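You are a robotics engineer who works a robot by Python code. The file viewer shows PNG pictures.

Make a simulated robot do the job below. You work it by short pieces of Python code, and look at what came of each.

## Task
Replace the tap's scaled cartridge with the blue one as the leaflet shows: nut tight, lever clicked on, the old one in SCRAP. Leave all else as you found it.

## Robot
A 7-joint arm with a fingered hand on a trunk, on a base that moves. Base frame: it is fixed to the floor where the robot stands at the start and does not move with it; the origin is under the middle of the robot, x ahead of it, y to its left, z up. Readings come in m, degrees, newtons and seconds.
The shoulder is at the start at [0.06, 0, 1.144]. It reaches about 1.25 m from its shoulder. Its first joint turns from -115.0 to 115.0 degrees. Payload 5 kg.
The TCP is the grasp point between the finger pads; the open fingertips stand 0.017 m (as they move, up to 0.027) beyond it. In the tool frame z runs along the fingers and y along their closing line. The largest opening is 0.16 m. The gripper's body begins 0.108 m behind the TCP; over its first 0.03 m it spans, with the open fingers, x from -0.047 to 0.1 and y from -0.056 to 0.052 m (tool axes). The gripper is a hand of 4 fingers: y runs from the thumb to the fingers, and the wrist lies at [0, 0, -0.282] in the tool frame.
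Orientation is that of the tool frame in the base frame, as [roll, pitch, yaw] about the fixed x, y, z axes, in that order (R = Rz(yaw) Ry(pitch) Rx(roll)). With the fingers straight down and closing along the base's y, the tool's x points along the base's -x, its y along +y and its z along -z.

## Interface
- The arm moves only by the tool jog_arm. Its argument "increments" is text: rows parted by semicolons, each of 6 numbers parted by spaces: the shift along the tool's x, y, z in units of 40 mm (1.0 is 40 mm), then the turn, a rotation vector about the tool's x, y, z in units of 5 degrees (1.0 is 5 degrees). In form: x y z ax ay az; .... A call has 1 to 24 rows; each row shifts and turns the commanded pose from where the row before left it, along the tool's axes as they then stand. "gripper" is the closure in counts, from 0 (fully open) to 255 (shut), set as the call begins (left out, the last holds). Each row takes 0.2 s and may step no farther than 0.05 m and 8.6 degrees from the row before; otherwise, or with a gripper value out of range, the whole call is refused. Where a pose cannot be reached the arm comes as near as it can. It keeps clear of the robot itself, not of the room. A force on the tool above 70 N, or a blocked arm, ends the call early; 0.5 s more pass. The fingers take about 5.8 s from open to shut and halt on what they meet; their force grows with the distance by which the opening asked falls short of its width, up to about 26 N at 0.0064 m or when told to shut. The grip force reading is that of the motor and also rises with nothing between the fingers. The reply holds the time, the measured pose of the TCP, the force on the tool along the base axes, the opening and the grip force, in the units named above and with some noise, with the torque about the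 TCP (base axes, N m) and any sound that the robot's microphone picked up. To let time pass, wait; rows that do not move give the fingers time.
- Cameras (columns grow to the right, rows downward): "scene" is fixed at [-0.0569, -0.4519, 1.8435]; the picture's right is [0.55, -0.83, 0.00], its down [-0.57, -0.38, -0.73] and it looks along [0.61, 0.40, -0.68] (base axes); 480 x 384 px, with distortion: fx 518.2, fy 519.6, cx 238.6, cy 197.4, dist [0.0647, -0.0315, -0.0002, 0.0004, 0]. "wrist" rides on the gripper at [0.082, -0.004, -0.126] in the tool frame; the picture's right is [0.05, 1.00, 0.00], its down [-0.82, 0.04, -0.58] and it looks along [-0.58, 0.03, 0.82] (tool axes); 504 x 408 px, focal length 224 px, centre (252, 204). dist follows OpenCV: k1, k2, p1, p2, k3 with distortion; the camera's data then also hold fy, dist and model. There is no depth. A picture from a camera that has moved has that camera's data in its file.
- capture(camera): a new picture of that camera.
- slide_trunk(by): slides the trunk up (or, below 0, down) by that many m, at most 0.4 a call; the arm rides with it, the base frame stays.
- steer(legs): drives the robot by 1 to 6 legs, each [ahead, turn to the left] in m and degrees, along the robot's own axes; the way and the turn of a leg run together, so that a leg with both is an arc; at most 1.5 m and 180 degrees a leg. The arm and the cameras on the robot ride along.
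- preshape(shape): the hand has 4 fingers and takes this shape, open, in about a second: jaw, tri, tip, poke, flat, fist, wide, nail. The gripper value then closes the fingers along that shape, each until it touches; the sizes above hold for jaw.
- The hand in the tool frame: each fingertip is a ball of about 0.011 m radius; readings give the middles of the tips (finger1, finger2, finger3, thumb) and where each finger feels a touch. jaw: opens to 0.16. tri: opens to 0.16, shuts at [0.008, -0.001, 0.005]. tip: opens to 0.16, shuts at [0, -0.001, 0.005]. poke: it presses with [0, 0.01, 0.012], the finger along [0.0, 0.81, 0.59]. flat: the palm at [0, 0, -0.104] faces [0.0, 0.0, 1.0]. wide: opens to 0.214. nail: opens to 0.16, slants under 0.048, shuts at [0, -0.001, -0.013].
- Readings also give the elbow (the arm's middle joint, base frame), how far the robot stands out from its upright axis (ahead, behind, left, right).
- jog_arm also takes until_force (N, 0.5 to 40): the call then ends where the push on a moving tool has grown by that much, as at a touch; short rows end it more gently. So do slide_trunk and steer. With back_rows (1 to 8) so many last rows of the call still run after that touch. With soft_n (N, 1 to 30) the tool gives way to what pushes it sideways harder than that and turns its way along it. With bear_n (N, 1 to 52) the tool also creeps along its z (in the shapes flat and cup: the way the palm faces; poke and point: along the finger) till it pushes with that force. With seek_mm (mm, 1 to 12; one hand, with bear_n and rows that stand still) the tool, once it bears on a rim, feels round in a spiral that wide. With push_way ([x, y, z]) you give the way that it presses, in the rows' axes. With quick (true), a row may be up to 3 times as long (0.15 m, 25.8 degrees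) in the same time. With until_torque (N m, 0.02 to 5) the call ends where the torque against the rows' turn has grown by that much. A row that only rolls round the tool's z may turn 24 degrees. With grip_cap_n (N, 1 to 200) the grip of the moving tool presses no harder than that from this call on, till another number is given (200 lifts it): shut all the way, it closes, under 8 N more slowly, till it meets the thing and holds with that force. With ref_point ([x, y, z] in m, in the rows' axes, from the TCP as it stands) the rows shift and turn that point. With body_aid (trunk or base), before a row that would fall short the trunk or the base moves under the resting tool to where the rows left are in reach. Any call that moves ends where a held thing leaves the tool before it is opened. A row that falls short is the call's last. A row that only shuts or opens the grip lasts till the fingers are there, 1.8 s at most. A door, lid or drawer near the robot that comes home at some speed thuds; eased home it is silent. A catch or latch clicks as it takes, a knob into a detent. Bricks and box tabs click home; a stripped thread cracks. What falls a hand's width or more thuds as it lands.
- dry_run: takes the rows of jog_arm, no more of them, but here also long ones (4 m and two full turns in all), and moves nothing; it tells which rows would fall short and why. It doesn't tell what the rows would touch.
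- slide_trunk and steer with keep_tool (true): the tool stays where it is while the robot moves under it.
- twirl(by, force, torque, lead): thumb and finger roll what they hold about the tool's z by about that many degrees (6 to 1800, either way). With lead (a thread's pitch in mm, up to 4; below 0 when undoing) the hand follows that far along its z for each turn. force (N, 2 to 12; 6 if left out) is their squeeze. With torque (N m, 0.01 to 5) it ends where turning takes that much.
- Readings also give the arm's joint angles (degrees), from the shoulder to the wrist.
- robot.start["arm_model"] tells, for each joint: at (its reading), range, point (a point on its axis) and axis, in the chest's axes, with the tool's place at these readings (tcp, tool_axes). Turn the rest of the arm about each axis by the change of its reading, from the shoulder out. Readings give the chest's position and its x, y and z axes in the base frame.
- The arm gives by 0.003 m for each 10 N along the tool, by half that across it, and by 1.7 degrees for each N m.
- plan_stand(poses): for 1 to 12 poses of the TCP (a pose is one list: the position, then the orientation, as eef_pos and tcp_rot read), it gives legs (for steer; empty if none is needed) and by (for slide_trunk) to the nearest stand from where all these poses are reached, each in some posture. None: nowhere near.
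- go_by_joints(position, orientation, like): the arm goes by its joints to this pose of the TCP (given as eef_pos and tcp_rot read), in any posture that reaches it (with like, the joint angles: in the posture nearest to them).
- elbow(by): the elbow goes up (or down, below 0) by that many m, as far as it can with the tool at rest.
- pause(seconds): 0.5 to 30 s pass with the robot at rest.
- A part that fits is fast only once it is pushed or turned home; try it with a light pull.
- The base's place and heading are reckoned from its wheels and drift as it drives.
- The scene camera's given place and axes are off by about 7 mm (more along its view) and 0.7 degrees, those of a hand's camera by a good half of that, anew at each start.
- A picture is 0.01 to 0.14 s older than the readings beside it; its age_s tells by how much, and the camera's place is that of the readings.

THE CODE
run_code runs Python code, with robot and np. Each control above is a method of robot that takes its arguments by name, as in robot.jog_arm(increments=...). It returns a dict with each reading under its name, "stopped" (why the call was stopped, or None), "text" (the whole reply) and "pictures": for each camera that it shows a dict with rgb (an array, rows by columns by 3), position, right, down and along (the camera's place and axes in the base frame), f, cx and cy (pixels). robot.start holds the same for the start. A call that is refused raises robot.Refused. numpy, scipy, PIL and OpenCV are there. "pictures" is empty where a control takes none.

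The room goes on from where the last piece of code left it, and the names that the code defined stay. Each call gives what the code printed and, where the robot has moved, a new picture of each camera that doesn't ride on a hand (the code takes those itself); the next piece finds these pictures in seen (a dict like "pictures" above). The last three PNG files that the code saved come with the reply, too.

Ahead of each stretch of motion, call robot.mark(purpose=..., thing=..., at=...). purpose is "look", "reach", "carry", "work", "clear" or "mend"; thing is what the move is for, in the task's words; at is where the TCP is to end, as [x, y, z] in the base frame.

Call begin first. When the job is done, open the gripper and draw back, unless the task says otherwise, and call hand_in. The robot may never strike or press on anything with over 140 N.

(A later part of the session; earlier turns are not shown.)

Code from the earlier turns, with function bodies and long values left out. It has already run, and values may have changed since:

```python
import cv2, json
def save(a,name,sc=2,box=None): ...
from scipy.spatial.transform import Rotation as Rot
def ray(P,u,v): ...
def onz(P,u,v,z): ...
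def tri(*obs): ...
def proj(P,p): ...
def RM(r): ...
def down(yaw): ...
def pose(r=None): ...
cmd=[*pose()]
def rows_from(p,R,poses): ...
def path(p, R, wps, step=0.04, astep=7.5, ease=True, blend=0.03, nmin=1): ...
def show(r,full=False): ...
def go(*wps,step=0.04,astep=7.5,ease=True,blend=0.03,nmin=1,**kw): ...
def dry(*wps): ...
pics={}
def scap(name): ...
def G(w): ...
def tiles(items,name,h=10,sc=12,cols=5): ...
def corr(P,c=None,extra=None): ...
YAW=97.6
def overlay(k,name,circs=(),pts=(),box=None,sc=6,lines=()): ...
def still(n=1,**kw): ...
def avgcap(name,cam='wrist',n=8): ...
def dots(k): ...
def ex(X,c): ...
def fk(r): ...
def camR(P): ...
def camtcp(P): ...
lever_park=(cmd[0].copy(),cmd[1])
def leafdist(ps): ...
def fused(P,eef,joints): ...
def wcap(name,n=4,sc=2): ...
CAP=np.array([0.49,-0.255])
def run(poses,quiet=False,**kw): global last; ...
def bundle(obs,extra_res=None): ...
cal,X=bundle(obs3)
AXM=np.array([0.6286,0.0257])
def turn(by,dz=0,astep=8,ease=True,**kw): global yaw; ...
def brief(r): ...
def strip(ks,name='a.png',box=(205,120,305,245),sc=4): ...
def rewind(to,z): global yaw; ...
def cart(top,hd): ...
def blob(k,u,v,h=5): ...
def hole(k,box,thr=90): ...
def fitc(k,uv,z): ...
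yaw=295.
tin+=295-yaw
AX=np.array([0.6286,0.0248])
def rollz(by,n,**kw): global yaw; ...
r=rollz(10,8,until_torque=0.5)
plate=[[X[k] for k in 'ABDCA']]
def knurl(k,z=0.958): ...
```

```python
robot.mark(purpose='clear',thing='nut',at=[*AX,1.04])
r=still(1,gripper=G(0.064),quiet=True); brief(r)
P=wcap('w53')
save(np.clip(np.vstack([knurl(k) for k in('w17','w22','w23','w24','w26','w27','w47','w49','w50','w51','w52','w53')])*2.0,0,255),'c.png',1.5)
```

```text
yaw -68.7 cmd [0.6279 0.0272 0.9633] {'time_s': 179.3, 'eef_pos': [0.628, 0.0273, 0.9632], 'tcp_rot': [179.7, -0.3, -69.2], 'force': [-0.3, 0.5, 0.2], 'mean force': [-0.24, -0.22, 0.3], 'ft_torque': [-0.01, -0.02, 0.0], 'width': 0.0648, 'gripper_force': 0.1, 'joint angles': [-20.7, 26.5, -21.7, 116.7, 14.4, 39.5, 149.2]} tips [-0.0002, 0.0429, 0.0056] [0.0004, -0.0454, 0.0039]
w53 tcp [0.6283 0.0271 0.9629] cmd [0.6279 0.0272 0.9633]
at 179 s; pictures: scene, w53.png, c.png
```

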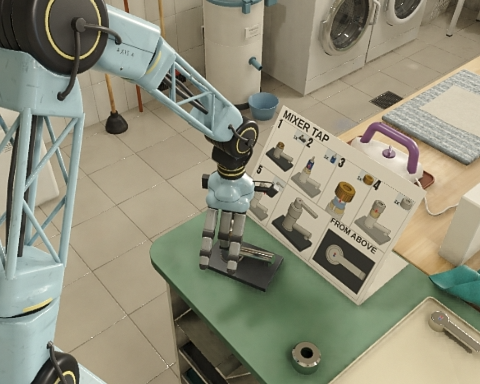

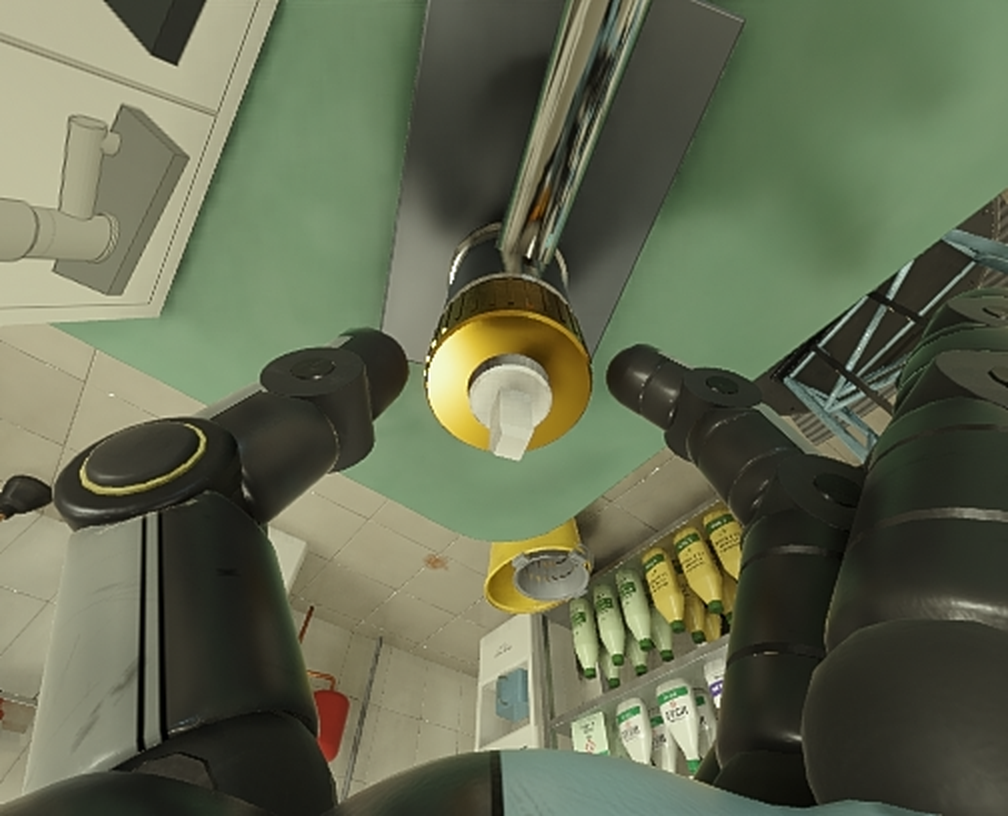

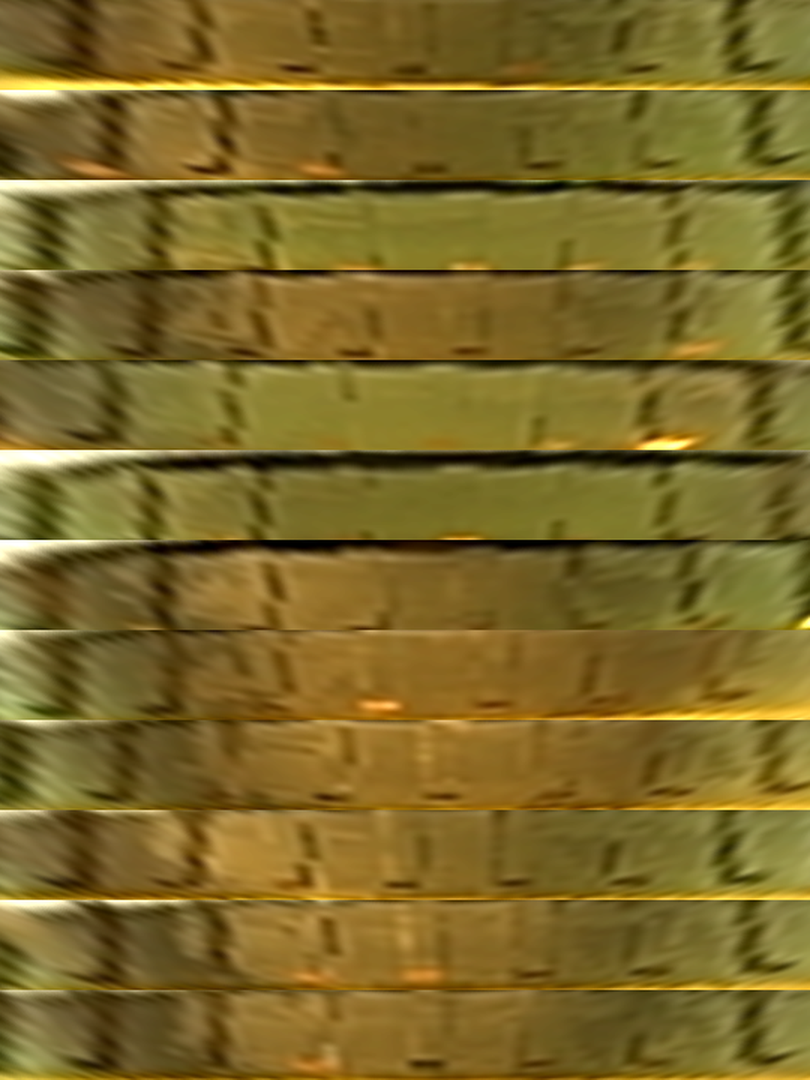

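```python
robot.mark(purpose='reach',thing='cap',at=[*CAP,0.885])
CG=np.array([0.4902,-0.2543])
wps=[([*cmd[0][:2],1.05],down(-35)),([0.53,-0.18,1.04],down(55)),([*CG,0.955],down(90))]
ps=path(cmd[0],cmd[1],wps,0.04,astep=8.4,blend=0.04); print(leafdist(ps),len(ps))
r=run(ps,gripper=G(0.072))
P=wcap('w54')
strip(['w15','w54'],box=(210,100,300,195),sc=7)
```

```text
0.09395422189988419 21
{'stopped': None, 'time_s': 184.1, 'eef_pos': [0.487, -0.2527, 0.9521], 'tcp_rot': [179.9, -0.4, 89.3], 'force': [-0.3, 0.2, -0.8], 'ft_torque': [-0.01, -0.02, 0.0], 'width': 0.0716, 'gripper_force': 0.0, 'fingertips': [[0.0299, 0.1191, -0.0098], [-0.0001, 0.0469, 0.0055], [-0.0297, 0.1248, -0.0152], [0.0, -0.0486, 0.0046]], 'joint angles': [28.5, 20.0, -2.8, 127.2, 2.4, 32.9, -32.5], "joints allow a turn about the tool's z of": [260.0, -200.0]}
w54 tcp [ 0.4869 -0.2534  0.9528] cmd [ 0.4902 -0.2543  0.955 ]
at 184 s; pictures: scene, w54.png, a.png
```

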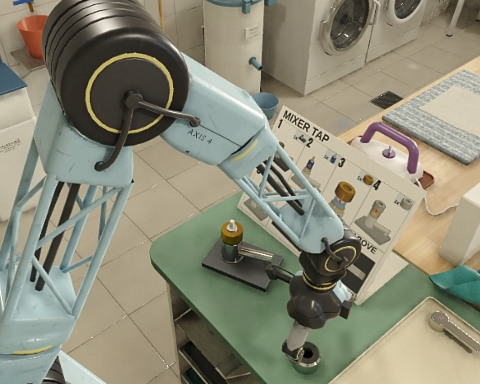

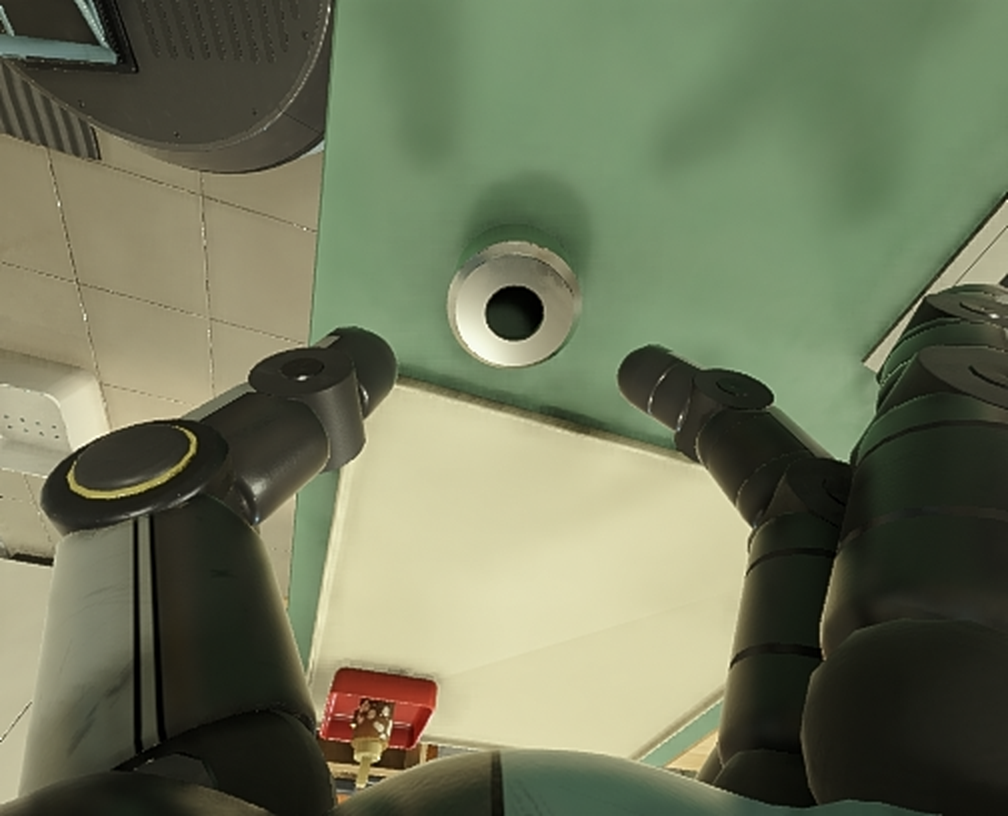

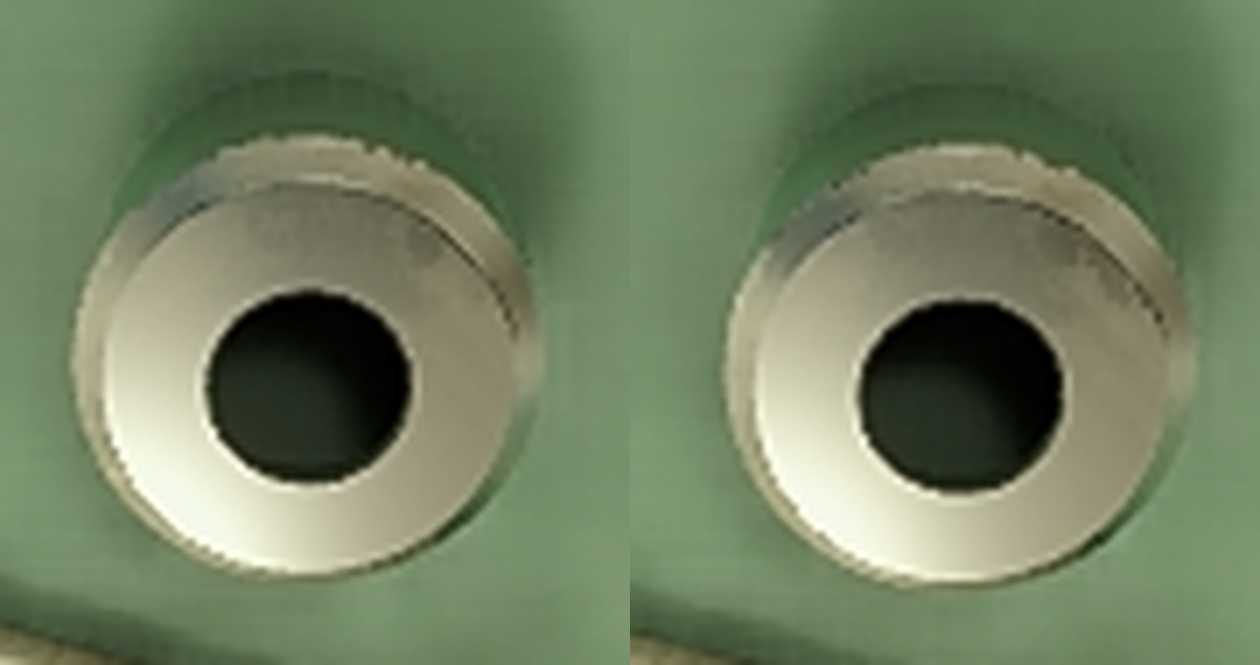

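```python
cmd[0]=np.array([0.4868,-0.2546,0.9528]); cmd[1]=RM([180,-0.5,89.5])
r=go((np.r_[CAP,0.8848],down(90)),step=0.02,quiet=True)
r=still(1,gripper=G(0.046))
P=wcap('w55')
assert r['touch'][1] is not None and abs(r['width']-0.052)<0.004
AX=np.array([0.6283,0.0248])
robot.mark(purpose='carry',thing='cap',at=[*AX,0.965])
wps=[([*CAP,0.98],down(90)),([0.575,-0.08,1.058],down(95)),([*AX,1.05],down(YAW))]
ps=path(cmd[0],cmd[1],wps,0.04,blend=0.035); print(leafdist(ps))
r=run(ps)
P=wcap('w56')
strip(['w13','w56'],box=(200,85,310,240),sc=6)
```

```text
{'stopped': None, 'time_s': 186.9, 'eef_pos': [0.4913, -0.2548, 0.886], 'tcp_rot': [179.9, 0.2, 89.7], 'force': [0.2, 0.4, 0.6], 'mean force': [-0.2, -0.25, 0.06], 'ft_torque': [0.0, 0.02, -0.05], 'width': 0.0516, 'gripper_force': 25.1, 'fingertips': [[0.03, 0.1132, -0.0045], [0.0002, 0.0352, 0.0055], [-0.03, 0.1132, -0.0061], [0.0001, -0.0373, 0.0032]], 'touch': [None, [0.0002, 0.0284, 0.0061], None, [0.0001, -0.0287, 0.0027]], 'joint angles': [28.4, 27.4, -2.5, 128.0, 2.4, 24.5, -32.5], "joints allow a turn about the tool's z of": [260.0, -200.0]}
w55 tcp [ 0.4908 -0.2552  0.8856] cmd [ 0.49   -0.255   0.8848]
0.07071942175514485
{'stopped': None, 'time_s': 190.0, 'eef_pos': [0.6296, 0.0281, 1.0482], 'tcp_rot': [180.0, 0.4, 97.4], 'force': [-0.3, 0.1, 0.4], 'ft_torque': [0.04, 0.03, 0.05], 'width': 0.0514, 'gripper_force': 22.6, 'fingertips': [[0.0297, 0.0957, 0.0037], [-0.0001, 0.0356, 0.0061], [-0.0297, 0.095, 0.0052], [-0.0001, -0.0383, 0.0046]], 'touch': [None, [-0.0003, 0.0277, 0.0058], None, [0.0001, -0.0293, 0.0041]], 'joint angles': [2.0, 18.4, 5.8, 113.5, -3.1, 48.3, -1.8], "joints allow a turn about the tool's z of": [230.0, -220.0]}
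w56 tcp [0.6298 0.0271 1.0484] cmd [0.6283 0.0248 1.05  ]
at 190 s; pictures: scene, w55.png, w56.png, a.png
```

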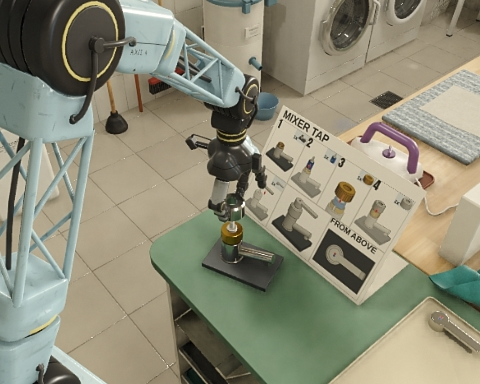

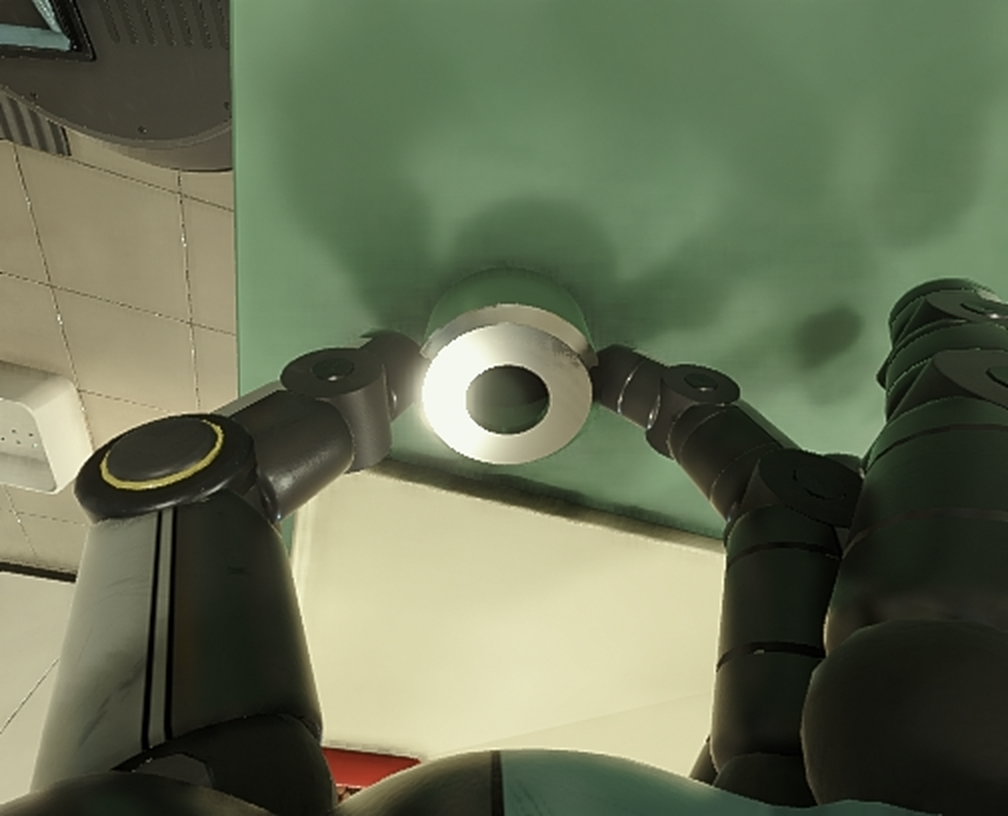

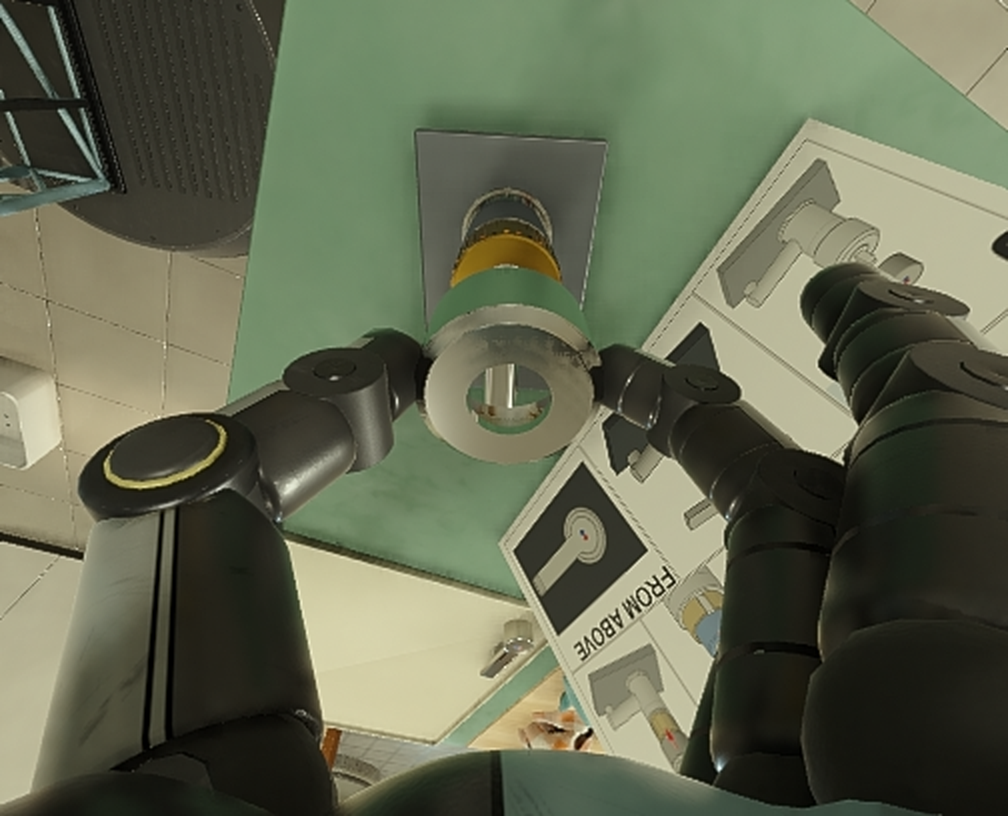

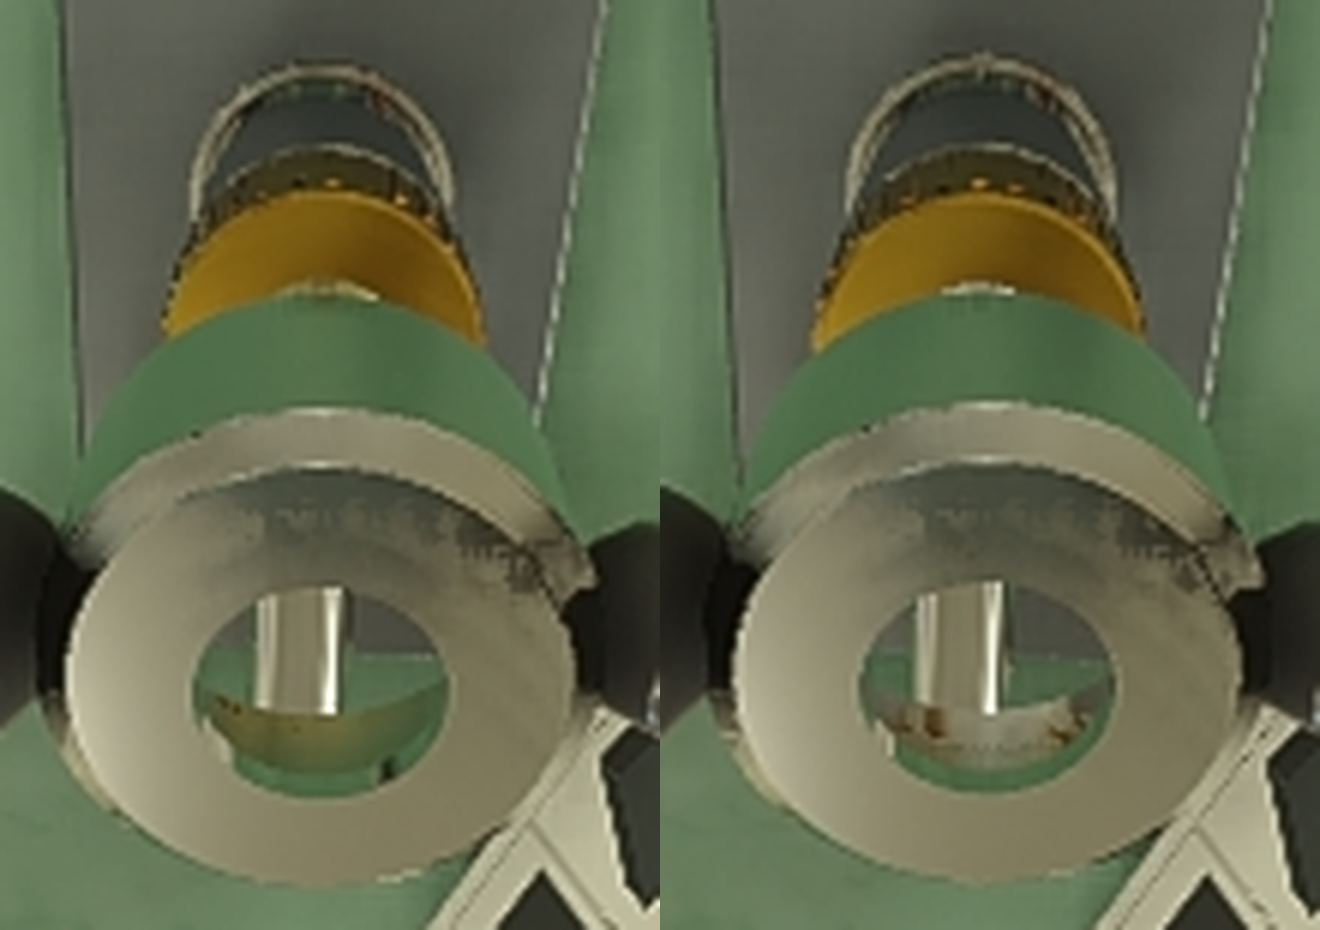

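```python
cmd[0]=np.array([0.6298,0.0271,1.0484]); cmd[1]=RM([180,0.4,97.5])
CA=np.array([0.6282,0.0262])
r=go(([*CA,0.998],down(YAW)),step=0.014,quiet=True); yaw=YAW; brief(r)
r=go(([*CA,0.958],down(YAW)),step=0.003,ease=False,until_force=4,quiet=True); brief(r)
P=wcap('w57')
strip(['w12','w57'],box=(200,105,310,240),sc=6)
```

```text
yaw 97.6 cmd [0.6282 0.0262 0.998 ] {'time_s': 191.4, 'eef_pos': [0.6266, 0.0264, 0.9996], 'tcp_rot': [179.7, 0.2, 97.9], 'force': [-0.5, 0.3, 0.6], 'ft_torque': [0.02, 0.0, -0.02], 'width': 0.0514, 'gripper_force': 22.4, 'touch': [None, [-0.0006, 0.0285, 0.0061], None, [0.0002, -0.0292, 0.0041]], 'joint angles': [2.1, 21.8, 5.7, 116.0, -3.5, 42.1, -2.2]} tips [-0.0001, 0.0356, 0.0061] [-0.0001, -0.0383, 0.0046]
yaw 97.6 cmd [0.6282 0.0262 0.9645] {'time_s': 194.6, 'eef_pos': [0.6268, 0.0259, 0.9645], 'tcp_rot': [179.6, 0.2, 97.9], 'force': [3.0, 1.2, 0.9], 'ft_torque': [0.03, -0.01, -0.03], 'width': 0.051, 'gripper_force': 23.3, 'touch': [None, [0.0002, 0.0276, 0.0063], None, [0.0, -0.0274, 0.0039]], 'stopped': "stopped in row 14: the force on the tool changed by as much as was asked; the commanded pose now lies on the row's line, as far along as the tool got", 'joint angles': [1.8, 24.6, 5.3, 117.1, -3.9, 38.1, -1.8]} tips [-0.0001, 0.0356, 0.0061] [-0.0001, -0.0383, 0.0046]
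w57 tcp [0.6273 0.0257 0.9651] cmd [0.6282 0.0262 0.9645]
at 195 s; pictures: scene, w57.png, a.png
```

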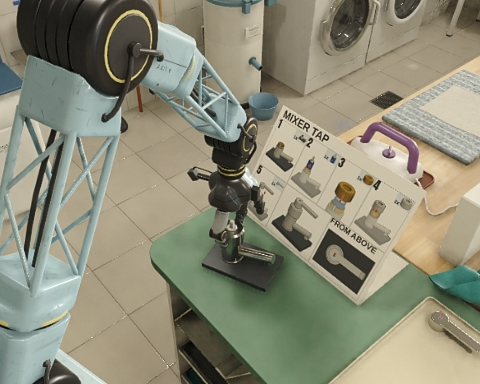

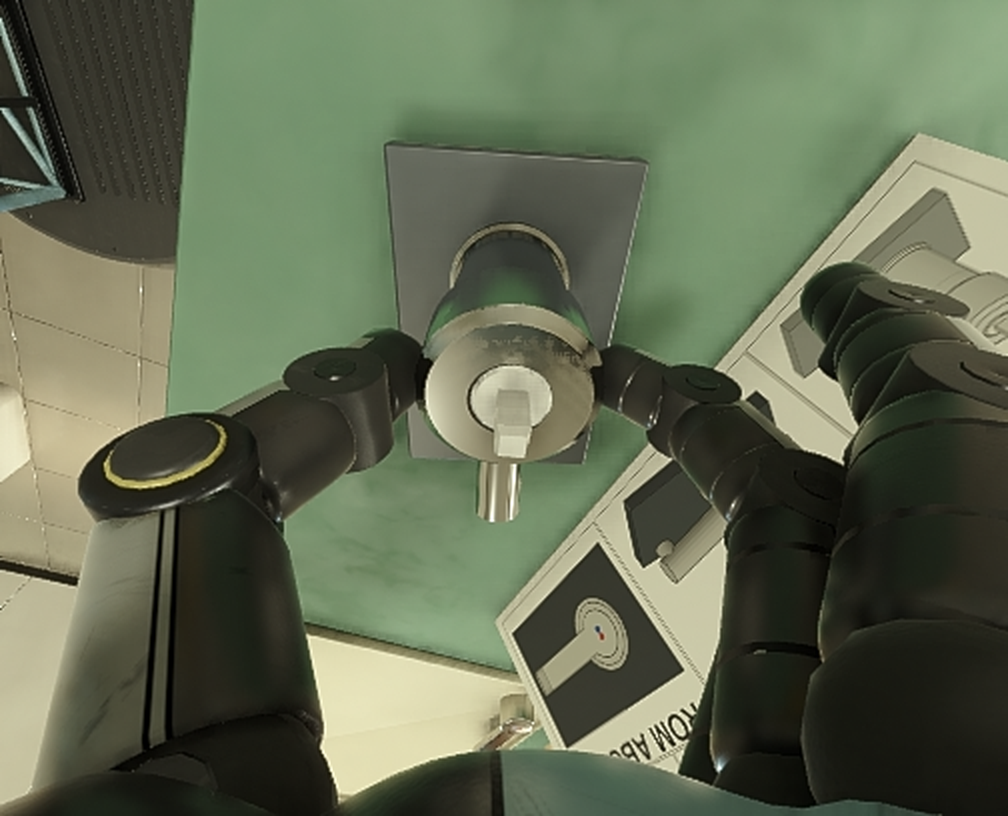

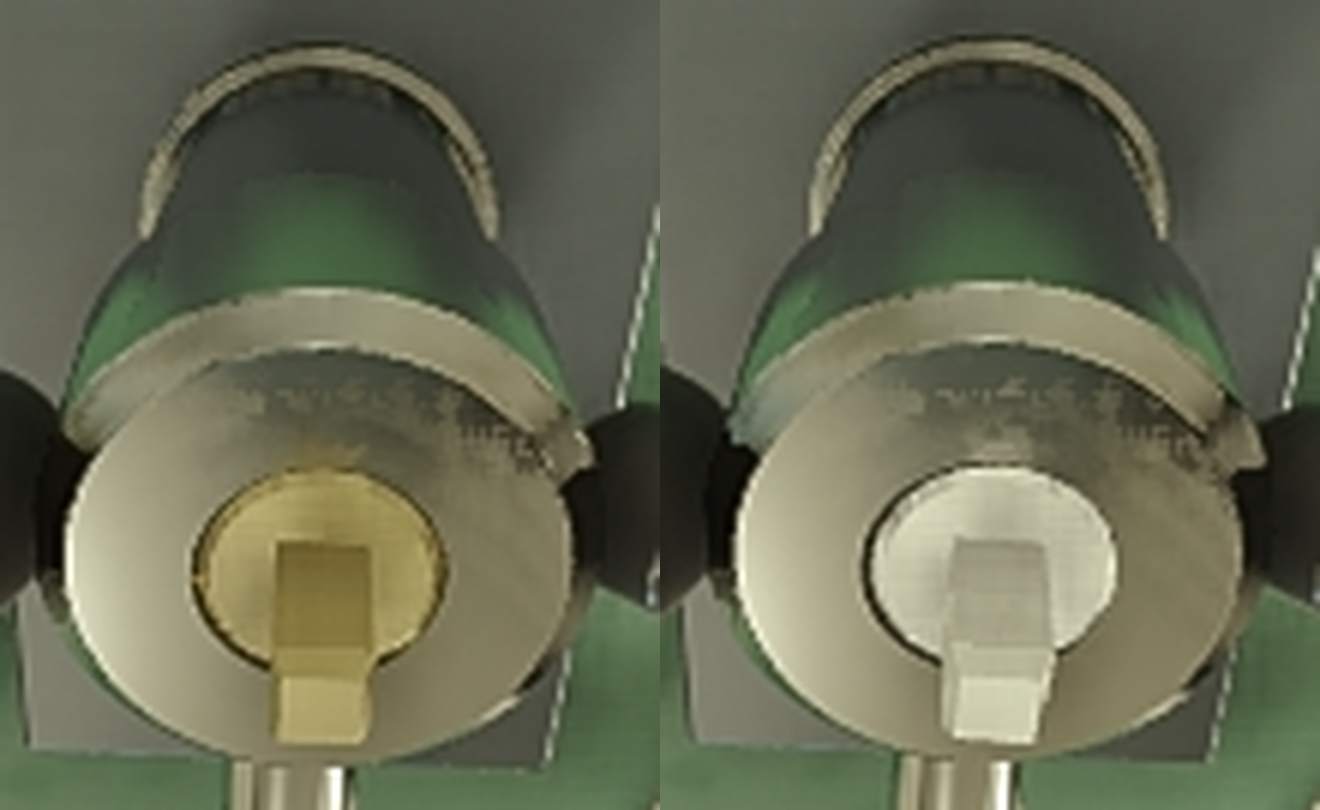

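```python
robot.mark(purpose='clear',thing='cap',at=[*CA,1.045])
r=still(1,gripper=G(0.072),quiet=True); brief(r)
cmd[0]=np.array([0.6268,0.0253,0.965]); cmd[1]=RM([179.75,0.1,97.85])
r=go(([0.6278,0.0255,1.045],down(YAW)),step=0.028,quiet=True); brief(r)
P=wcap('w58')
LP=lever_park[0][:2]
robot.mark(purpose='reach',thing='lever',at=[*LP,0.886])
wps=[([0.57,-0.23,1.06],down(85)),([0.595,-0.405,1.0],down(76)),([*LP,0.94],down(74.3))]
ps=path(cmd[0],cmd[1],wps,0.045,blend=0.08); print(leafdist(ps)); assert leafdist(ps)>0.03
r=run(ps,gripper=G(0.048))
P=wcap('w59')
strip(['w10','w58'],'a.png',box=(215,105,295,185),sc=8)
strip(['w9','w59'],'b.png',box=(215,120,295,250),sc=7)
print(pics['w9']['tcp'],LP)
```

```text
yaw 97.6 cmd [0.6282 0.0262 0.9645] {'time_s': 196.3, 'eef_pos': [0.6269, 0.026, 0.9636], 'tcp_rot': [179.6, 0.2, 97.9], 'force': [-0.6, -0.3, 1.4], 'mean force': [0.96, 0.63, 0.34], 'ft_torque': [-0.03, 0.01, -0.02], 'width': 0.0722, 'gripper_force': 0.1, 'joint angles': [1.8, 24.6, 5.3, 117.2, -3.9, 38.1, -1.8]} tips [-0.0001, 0.0474, 0.0064] [0.0, -0.0487, 0.0047]
yaw 97.6 cmd [0.6278 0.0255 1.045 ] {'time_s': 198.1, 'eef_pos': [0.6294, 0.026, 1.0441], 'tcp_rot': [-179.5, 0.1, 97.4], 'force': [-0.4, 1.2, 0.2], 'ft_torque': [0.01, 0.02, 0.01], 'width': 0.0723, 'gripper_force': 0.1, 'joint angles': [2.4, 18.9, 5.8, 113.5, -2.6, 48.2, -2.5]} tips [-0.0001, 0.0474, 0.0064] [0.0, -0.0487, 0.0047]
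w58 tcp [0.6294 0.0254 1.0432] cmd [0.6278 0.0255 1.045 ]
0.03856244286618162
{'stopped': None, 'time_s': 201.7, 'eef_pos': [0.7311, -0.4508, 0.9374], 'tcp_rot': [-179.4, 0.0, 74.4], 'force': [-0.3, -0.2, -1.4], 'ft_torque': [-0.01, 0.0, 0.01], 'width': 0.0477, 'gripper_force': 0.0, 'fingertips': [[0.03, 0.1216, -0.0117], [0.0003, 0.0352, 0.0067], [-0.0302, 0.1242, -0.015], [-0.0001, -0.0364, 0.0044]], 'joint angles': [30.2, 49.0, -6.3, 75.0, 5.4, 56.9, -21.7], "joints allow a turn about the tool's z of": [220.0, -180.0]}
w59 tcp [ 0.7304 -0.451   0.9382] cmd [ 0.7314 -0.4499  0.94  ]
[ 0.733  -0.449   0.9409] [ 0.7314 -0.4499]
at 202 s; pictures: scene, w59.png, a.png, b.png
```

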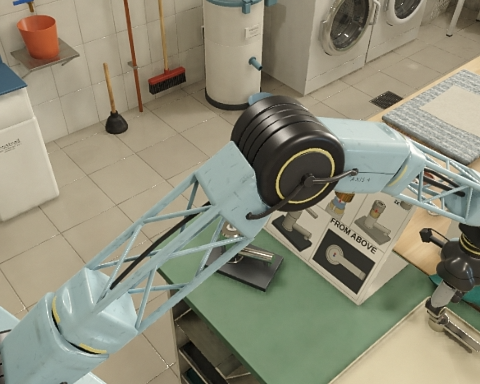

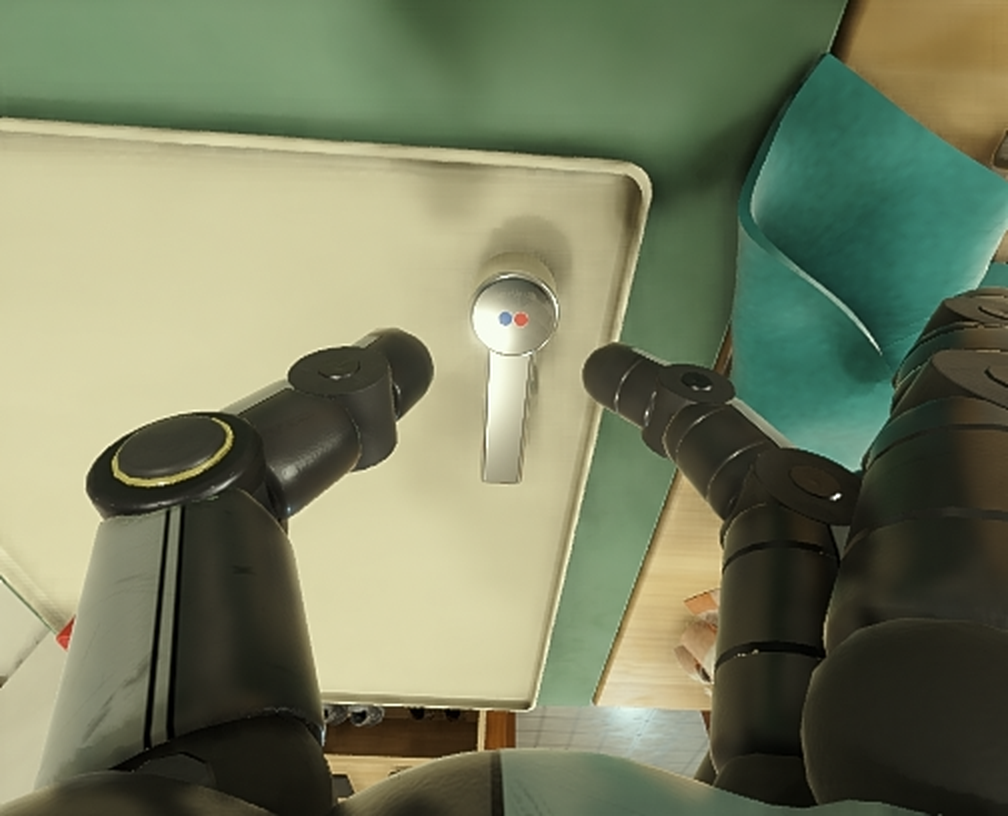

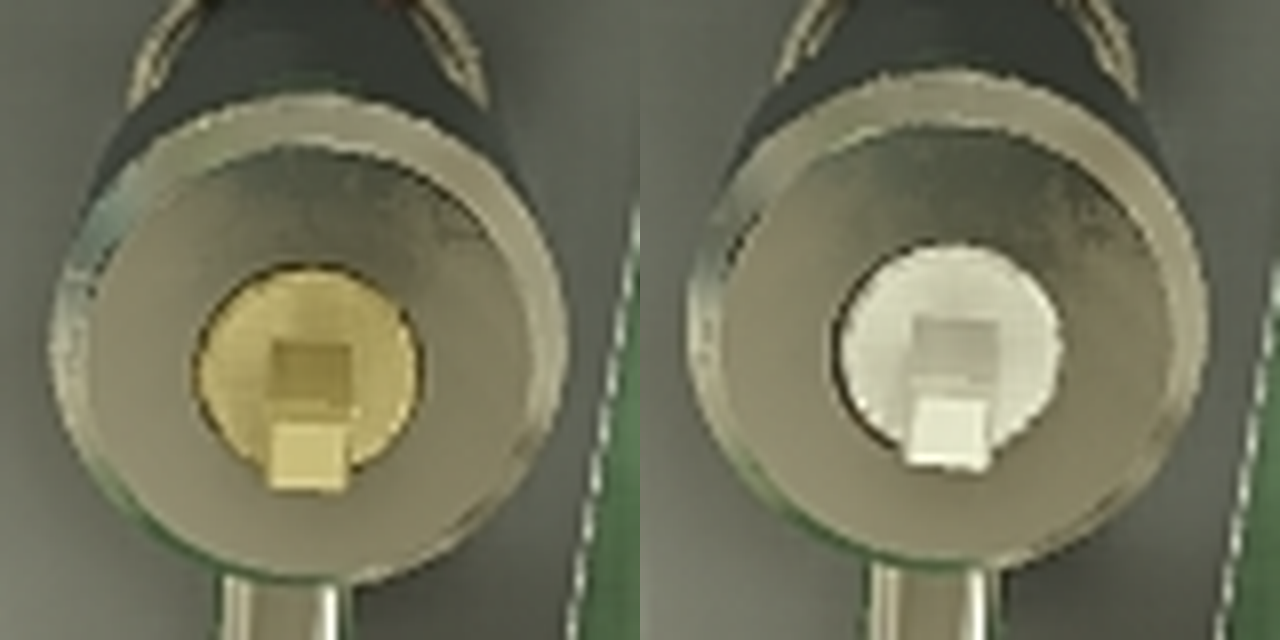

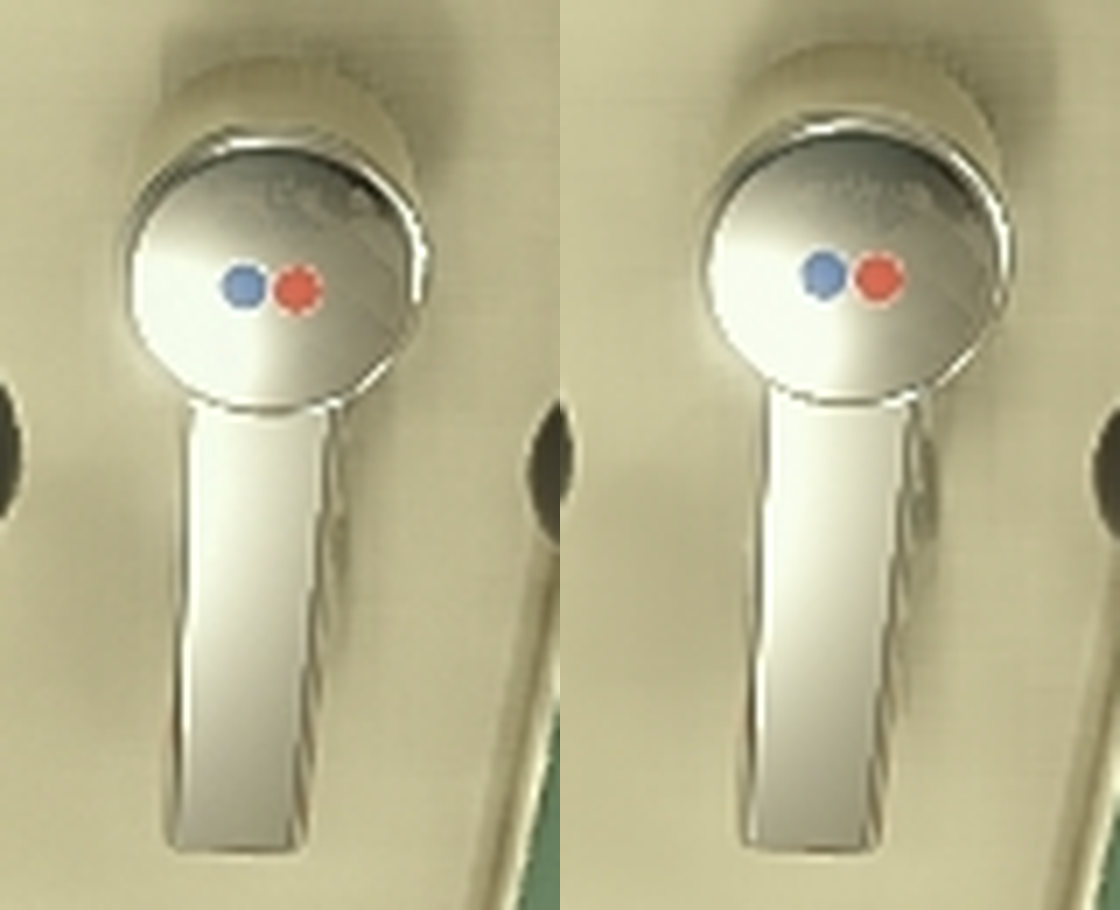

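```python
C=corr(pics['w59']); hub=onz(C,256.6,159.6,0.891); end=onz(C,215+(811-560)/7,120+852/7,0.888); print(hub,np.degrees(np.arctan2(*(hub-end)[[1,0]])))
print(onz(corr(pics['w9']),215+271/7,120+288/7,0.891))
def rect(k,c,z,hd,half=0.012,n=300):
    g=np.linspace(-half,half,n); yy,xx=np.meshgrid(g,-g); P=np.c_[xx.ravel(),-yy.ravel(),0*xx.ravel()]
    q=proj(corr(pics[k]),Rot.from_euler('z',hd,degrees=True).apply(P)+[*c,z])-.5
    im=cv2.remap(pics[k]['rgb'],q[:,0].reshape(n,n).astype(np.float32),q[:,1].reshape(n,n).astype(np.float32),cv2.INTER_CUBIC).astype(float)
    m=im[90:210,90:210]; im=np.clip((im-m.mean())*45/m.std()+140,0,255)
    for s in(-0.0038,0.0038):
        i=int((s+half)/2/half*n); im[i,::8]=(255,0,255); im[::8,i]=(255,0,255)
    return im
save(np.vstack([np.hstack([rect(k,AXM,0.9968,YAW) for k in ks]) for ks in(('w10','w11','w17','w33'),('w58','w57','w51','w53'))]),'a.png',1)
```

```text
[ 0.7316 -0.4514  0.891 ] 74.31855519907494
[ 0.7322 -0.4516  0.891 ]
at 202 s; pictures: a.png
```

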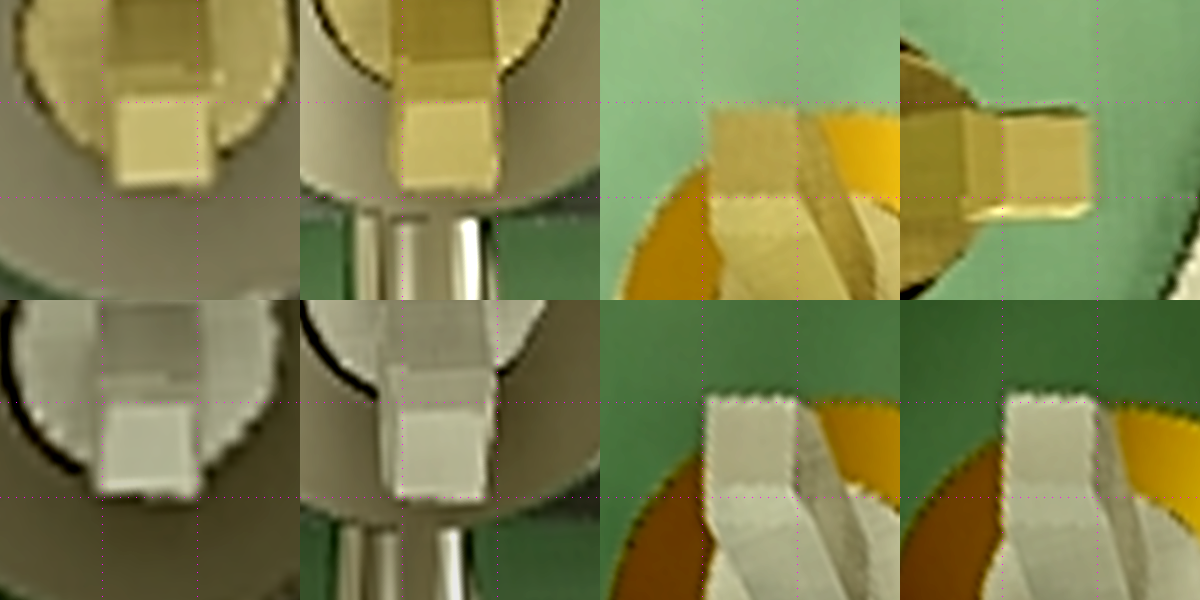

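```python
cmd[0]=np.array([0.7304,-0.451,0.9382]); cmd[1]=RM([-179.65,0,74.4])
LG=np.array([0.732,-0.4506])
r=go(([*LG,0.886],down(74.2)),step=0.015,quiet=True); yaw=74.2; brief(r)
P=wcap('w60')
r=still(1,gripper=G(0.022),quiet=True); brief(r)
P=wcap('w61')
assert r['touch'][1] is not None and abs(r['width']-0.033)<0.004
robot.mark(purpose='carry',thing='lever',at=[*AX,1.0])
r=go(([*LG,0.916],down(74.2)),step=0.005,ease=False,until_force=8,quiet=True); brief(r)
P=wcap('w62')
strip(['w4','w60','w61','w62'],box=(215,140,295,300),sc=4)
```

```text
yaw 74.2 cmd [ 0.732  -0.4506  0.886 ] {'time_s': 203.1, 'eef_pos': [0.7333, -0.4491, 0.8844], 'tcp_rot': [-180.0, -0.1, 73.9], 'force': [0.6, 0.7, 0.5], 'ft_torque': [-0.03, -0.02, 0.0], 'width': 0.0477, 'gripper_force': 0.0, 'joint angles': [30.4, 52.2, -5.8, 76.1, 6.0, 52.0, -21.5]} tips [0.0003, 0.0352, 0.0067] [-0.0001, -0.0364, 0.0044]
w60 tcp [ 0.7332 -0.4496  0.885 ] cmd [ 0.732  -0.4506  0.886 ]
yaw 74.2 cmd [ 0.732  -0.4506  0.886 ] {'time_s': 204.4, 'eef_pos': [0.7331, -0.4488, 0.8844], 'tcp_rot': [-180.0, -0.1, 73.9], 'force': [-1.0, 1.3, -0.1], 'mean force': [-0.21, 0.12, -0.19], 'ft_torque': [0.01, -0.03, 0.01], 'width': 0.0321, 'gripper_force': 26.1, 'touch': [None, [-0.0014, 0.0192, 0.0066], None, [-0.0009, -0.0186, 0.0043]], 'joint angles': [30.4, 52.1, -5.8, 76.2, 6.0, 51.9, -21.6]} tips [-0.0008, 0.0259, 0.0054] [-0.0003, -0.0279, 0.0039]
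w61 tcp [ 0.733  -0.4494  0.8852] cmd [ 0.732  -0.4506  0.886 ]
yaw 74.2 cmd [ 0.732  -0.4506  0.916 ] {'time_s': 206.8, 'eef_pos': [0.7324, -0.4493, 0.9165], 'tcp_rot': [-180.0, -0.1, 73.9], 'force': [-0.3, -0.6, -1.8], 'ft_torque': [0.02, -0.01, 0.0], 'width': 0.032, 'gripper_force': 26.3, 'touch': [None, [-0.0006, 0.0197, 0.0066], None, [-0.0014, -0.0184, 0.0048]], 'joint angles': [30.3, 50.1, -6.0, 76.0, 5.8, 54.2, -21.4]} tips [-0.0008, 0.0259, 0.0054] [-0.0003, -0.0279, 0.0039]
w62 tcp [ 0.7321 -0.4493  0.9157] cmd [ 0.732  -0.4506  0.916 ]
at 207 s; pictures: scene, w61.png, w62.png, a.png
```

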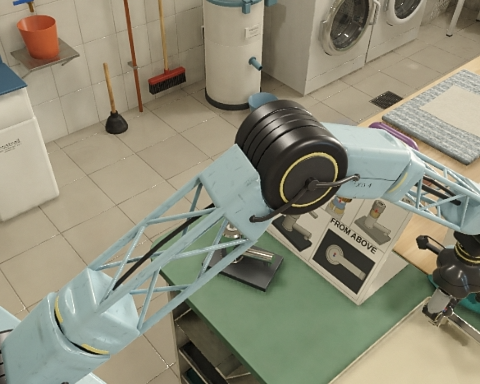

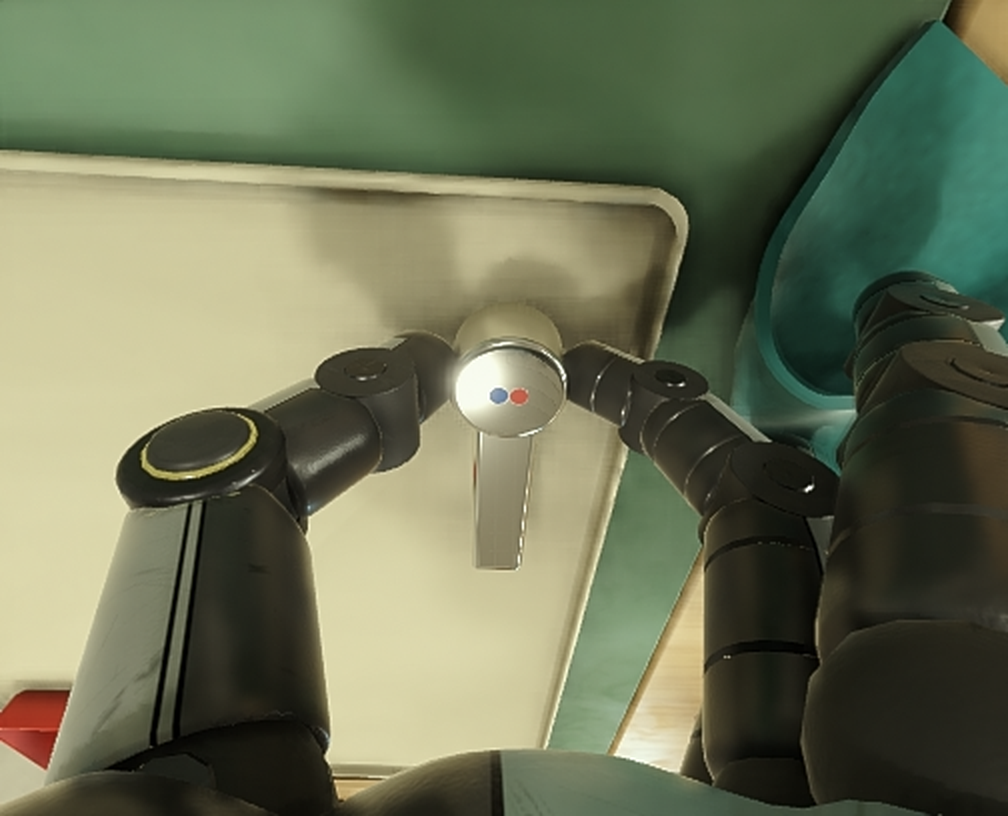

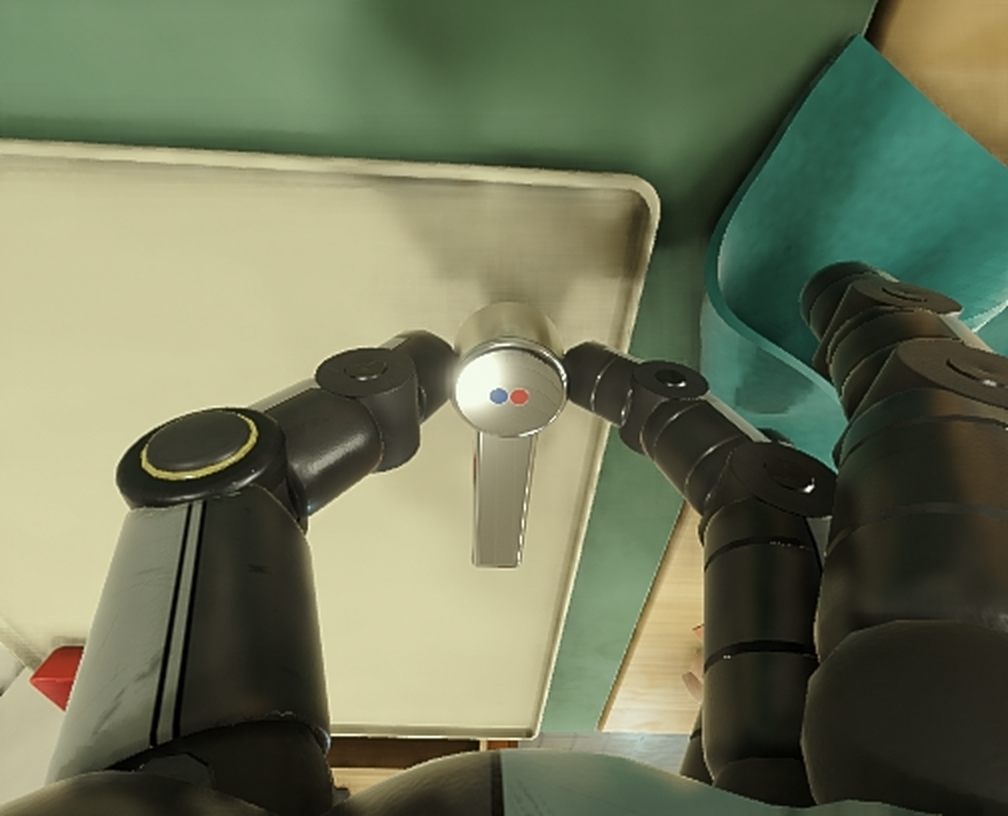

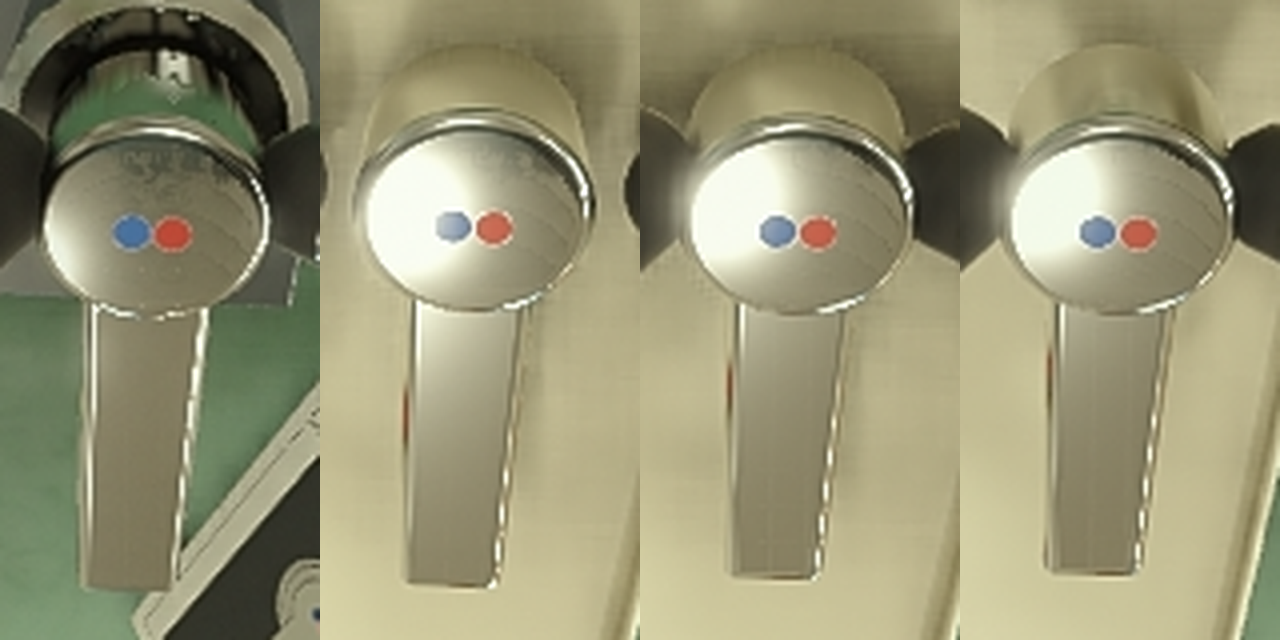

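```python
for k,u,v in(('w6',938,51),('w7',781,87),('w8',922,78),('w9',807,63),('w38',611,641),('w59',828,54),('w61',938,20),('w62',862,37)):
    print(k,[onz(corr(pics[k]),u/2,v/2,z)[:2] for z in(0.862,0.875)])
print(tri((corr(pics['w9']),807/2,63/2),(corr(pics['w38']),611/2,641/2),(corr(pics['w59']),828/2,54/2)))
avgcap('s62','scene',4)
strip(['s0','s13','s62'],'a.png',box=(400,230,480,340),sc=5)
strip(['w8','w60','w61','w62'],'b.png',box=(340,0,504,260),sc=2)
save(np.rot90(pics['w38']['rgb'][280:400,150:360],2),'c.png',5)
```

```text
w6 [array([ 0.8535, -0.3961]), array([ 0.8439, -0.3945])]
w7 [array([ 0.8527, -0.3961]), array([ 0.8465, -0.3944])]
w8 [array([ 0.8528, -0.3966]), array([ 0.8433, -0.3943])]
w9 [array([ 0.8546, -0.3915]), array([ 0.8477, -0.3905])]
w38 [array([ 0.8552, -0.3901]), array([ 0.8295, -0.3901])]
w59 [array([ 0.8547, -0.3914]), array([ 0.8476, -0.3906])]
w61 [array([ 0.8551, -0.3865]), array([ 0.8455, -0.3856])]
w62 [array([ 0.8552, -0.3874]), array([ 0.8472, -0.3867])]
(array([ 0.8543, -0.391 ,  0.8625]), [0.0005, 0.0009, 0.0004])
cam sd [0. 0. 0.]
at 207 s; pictures: a.png, b.png, c.png
```

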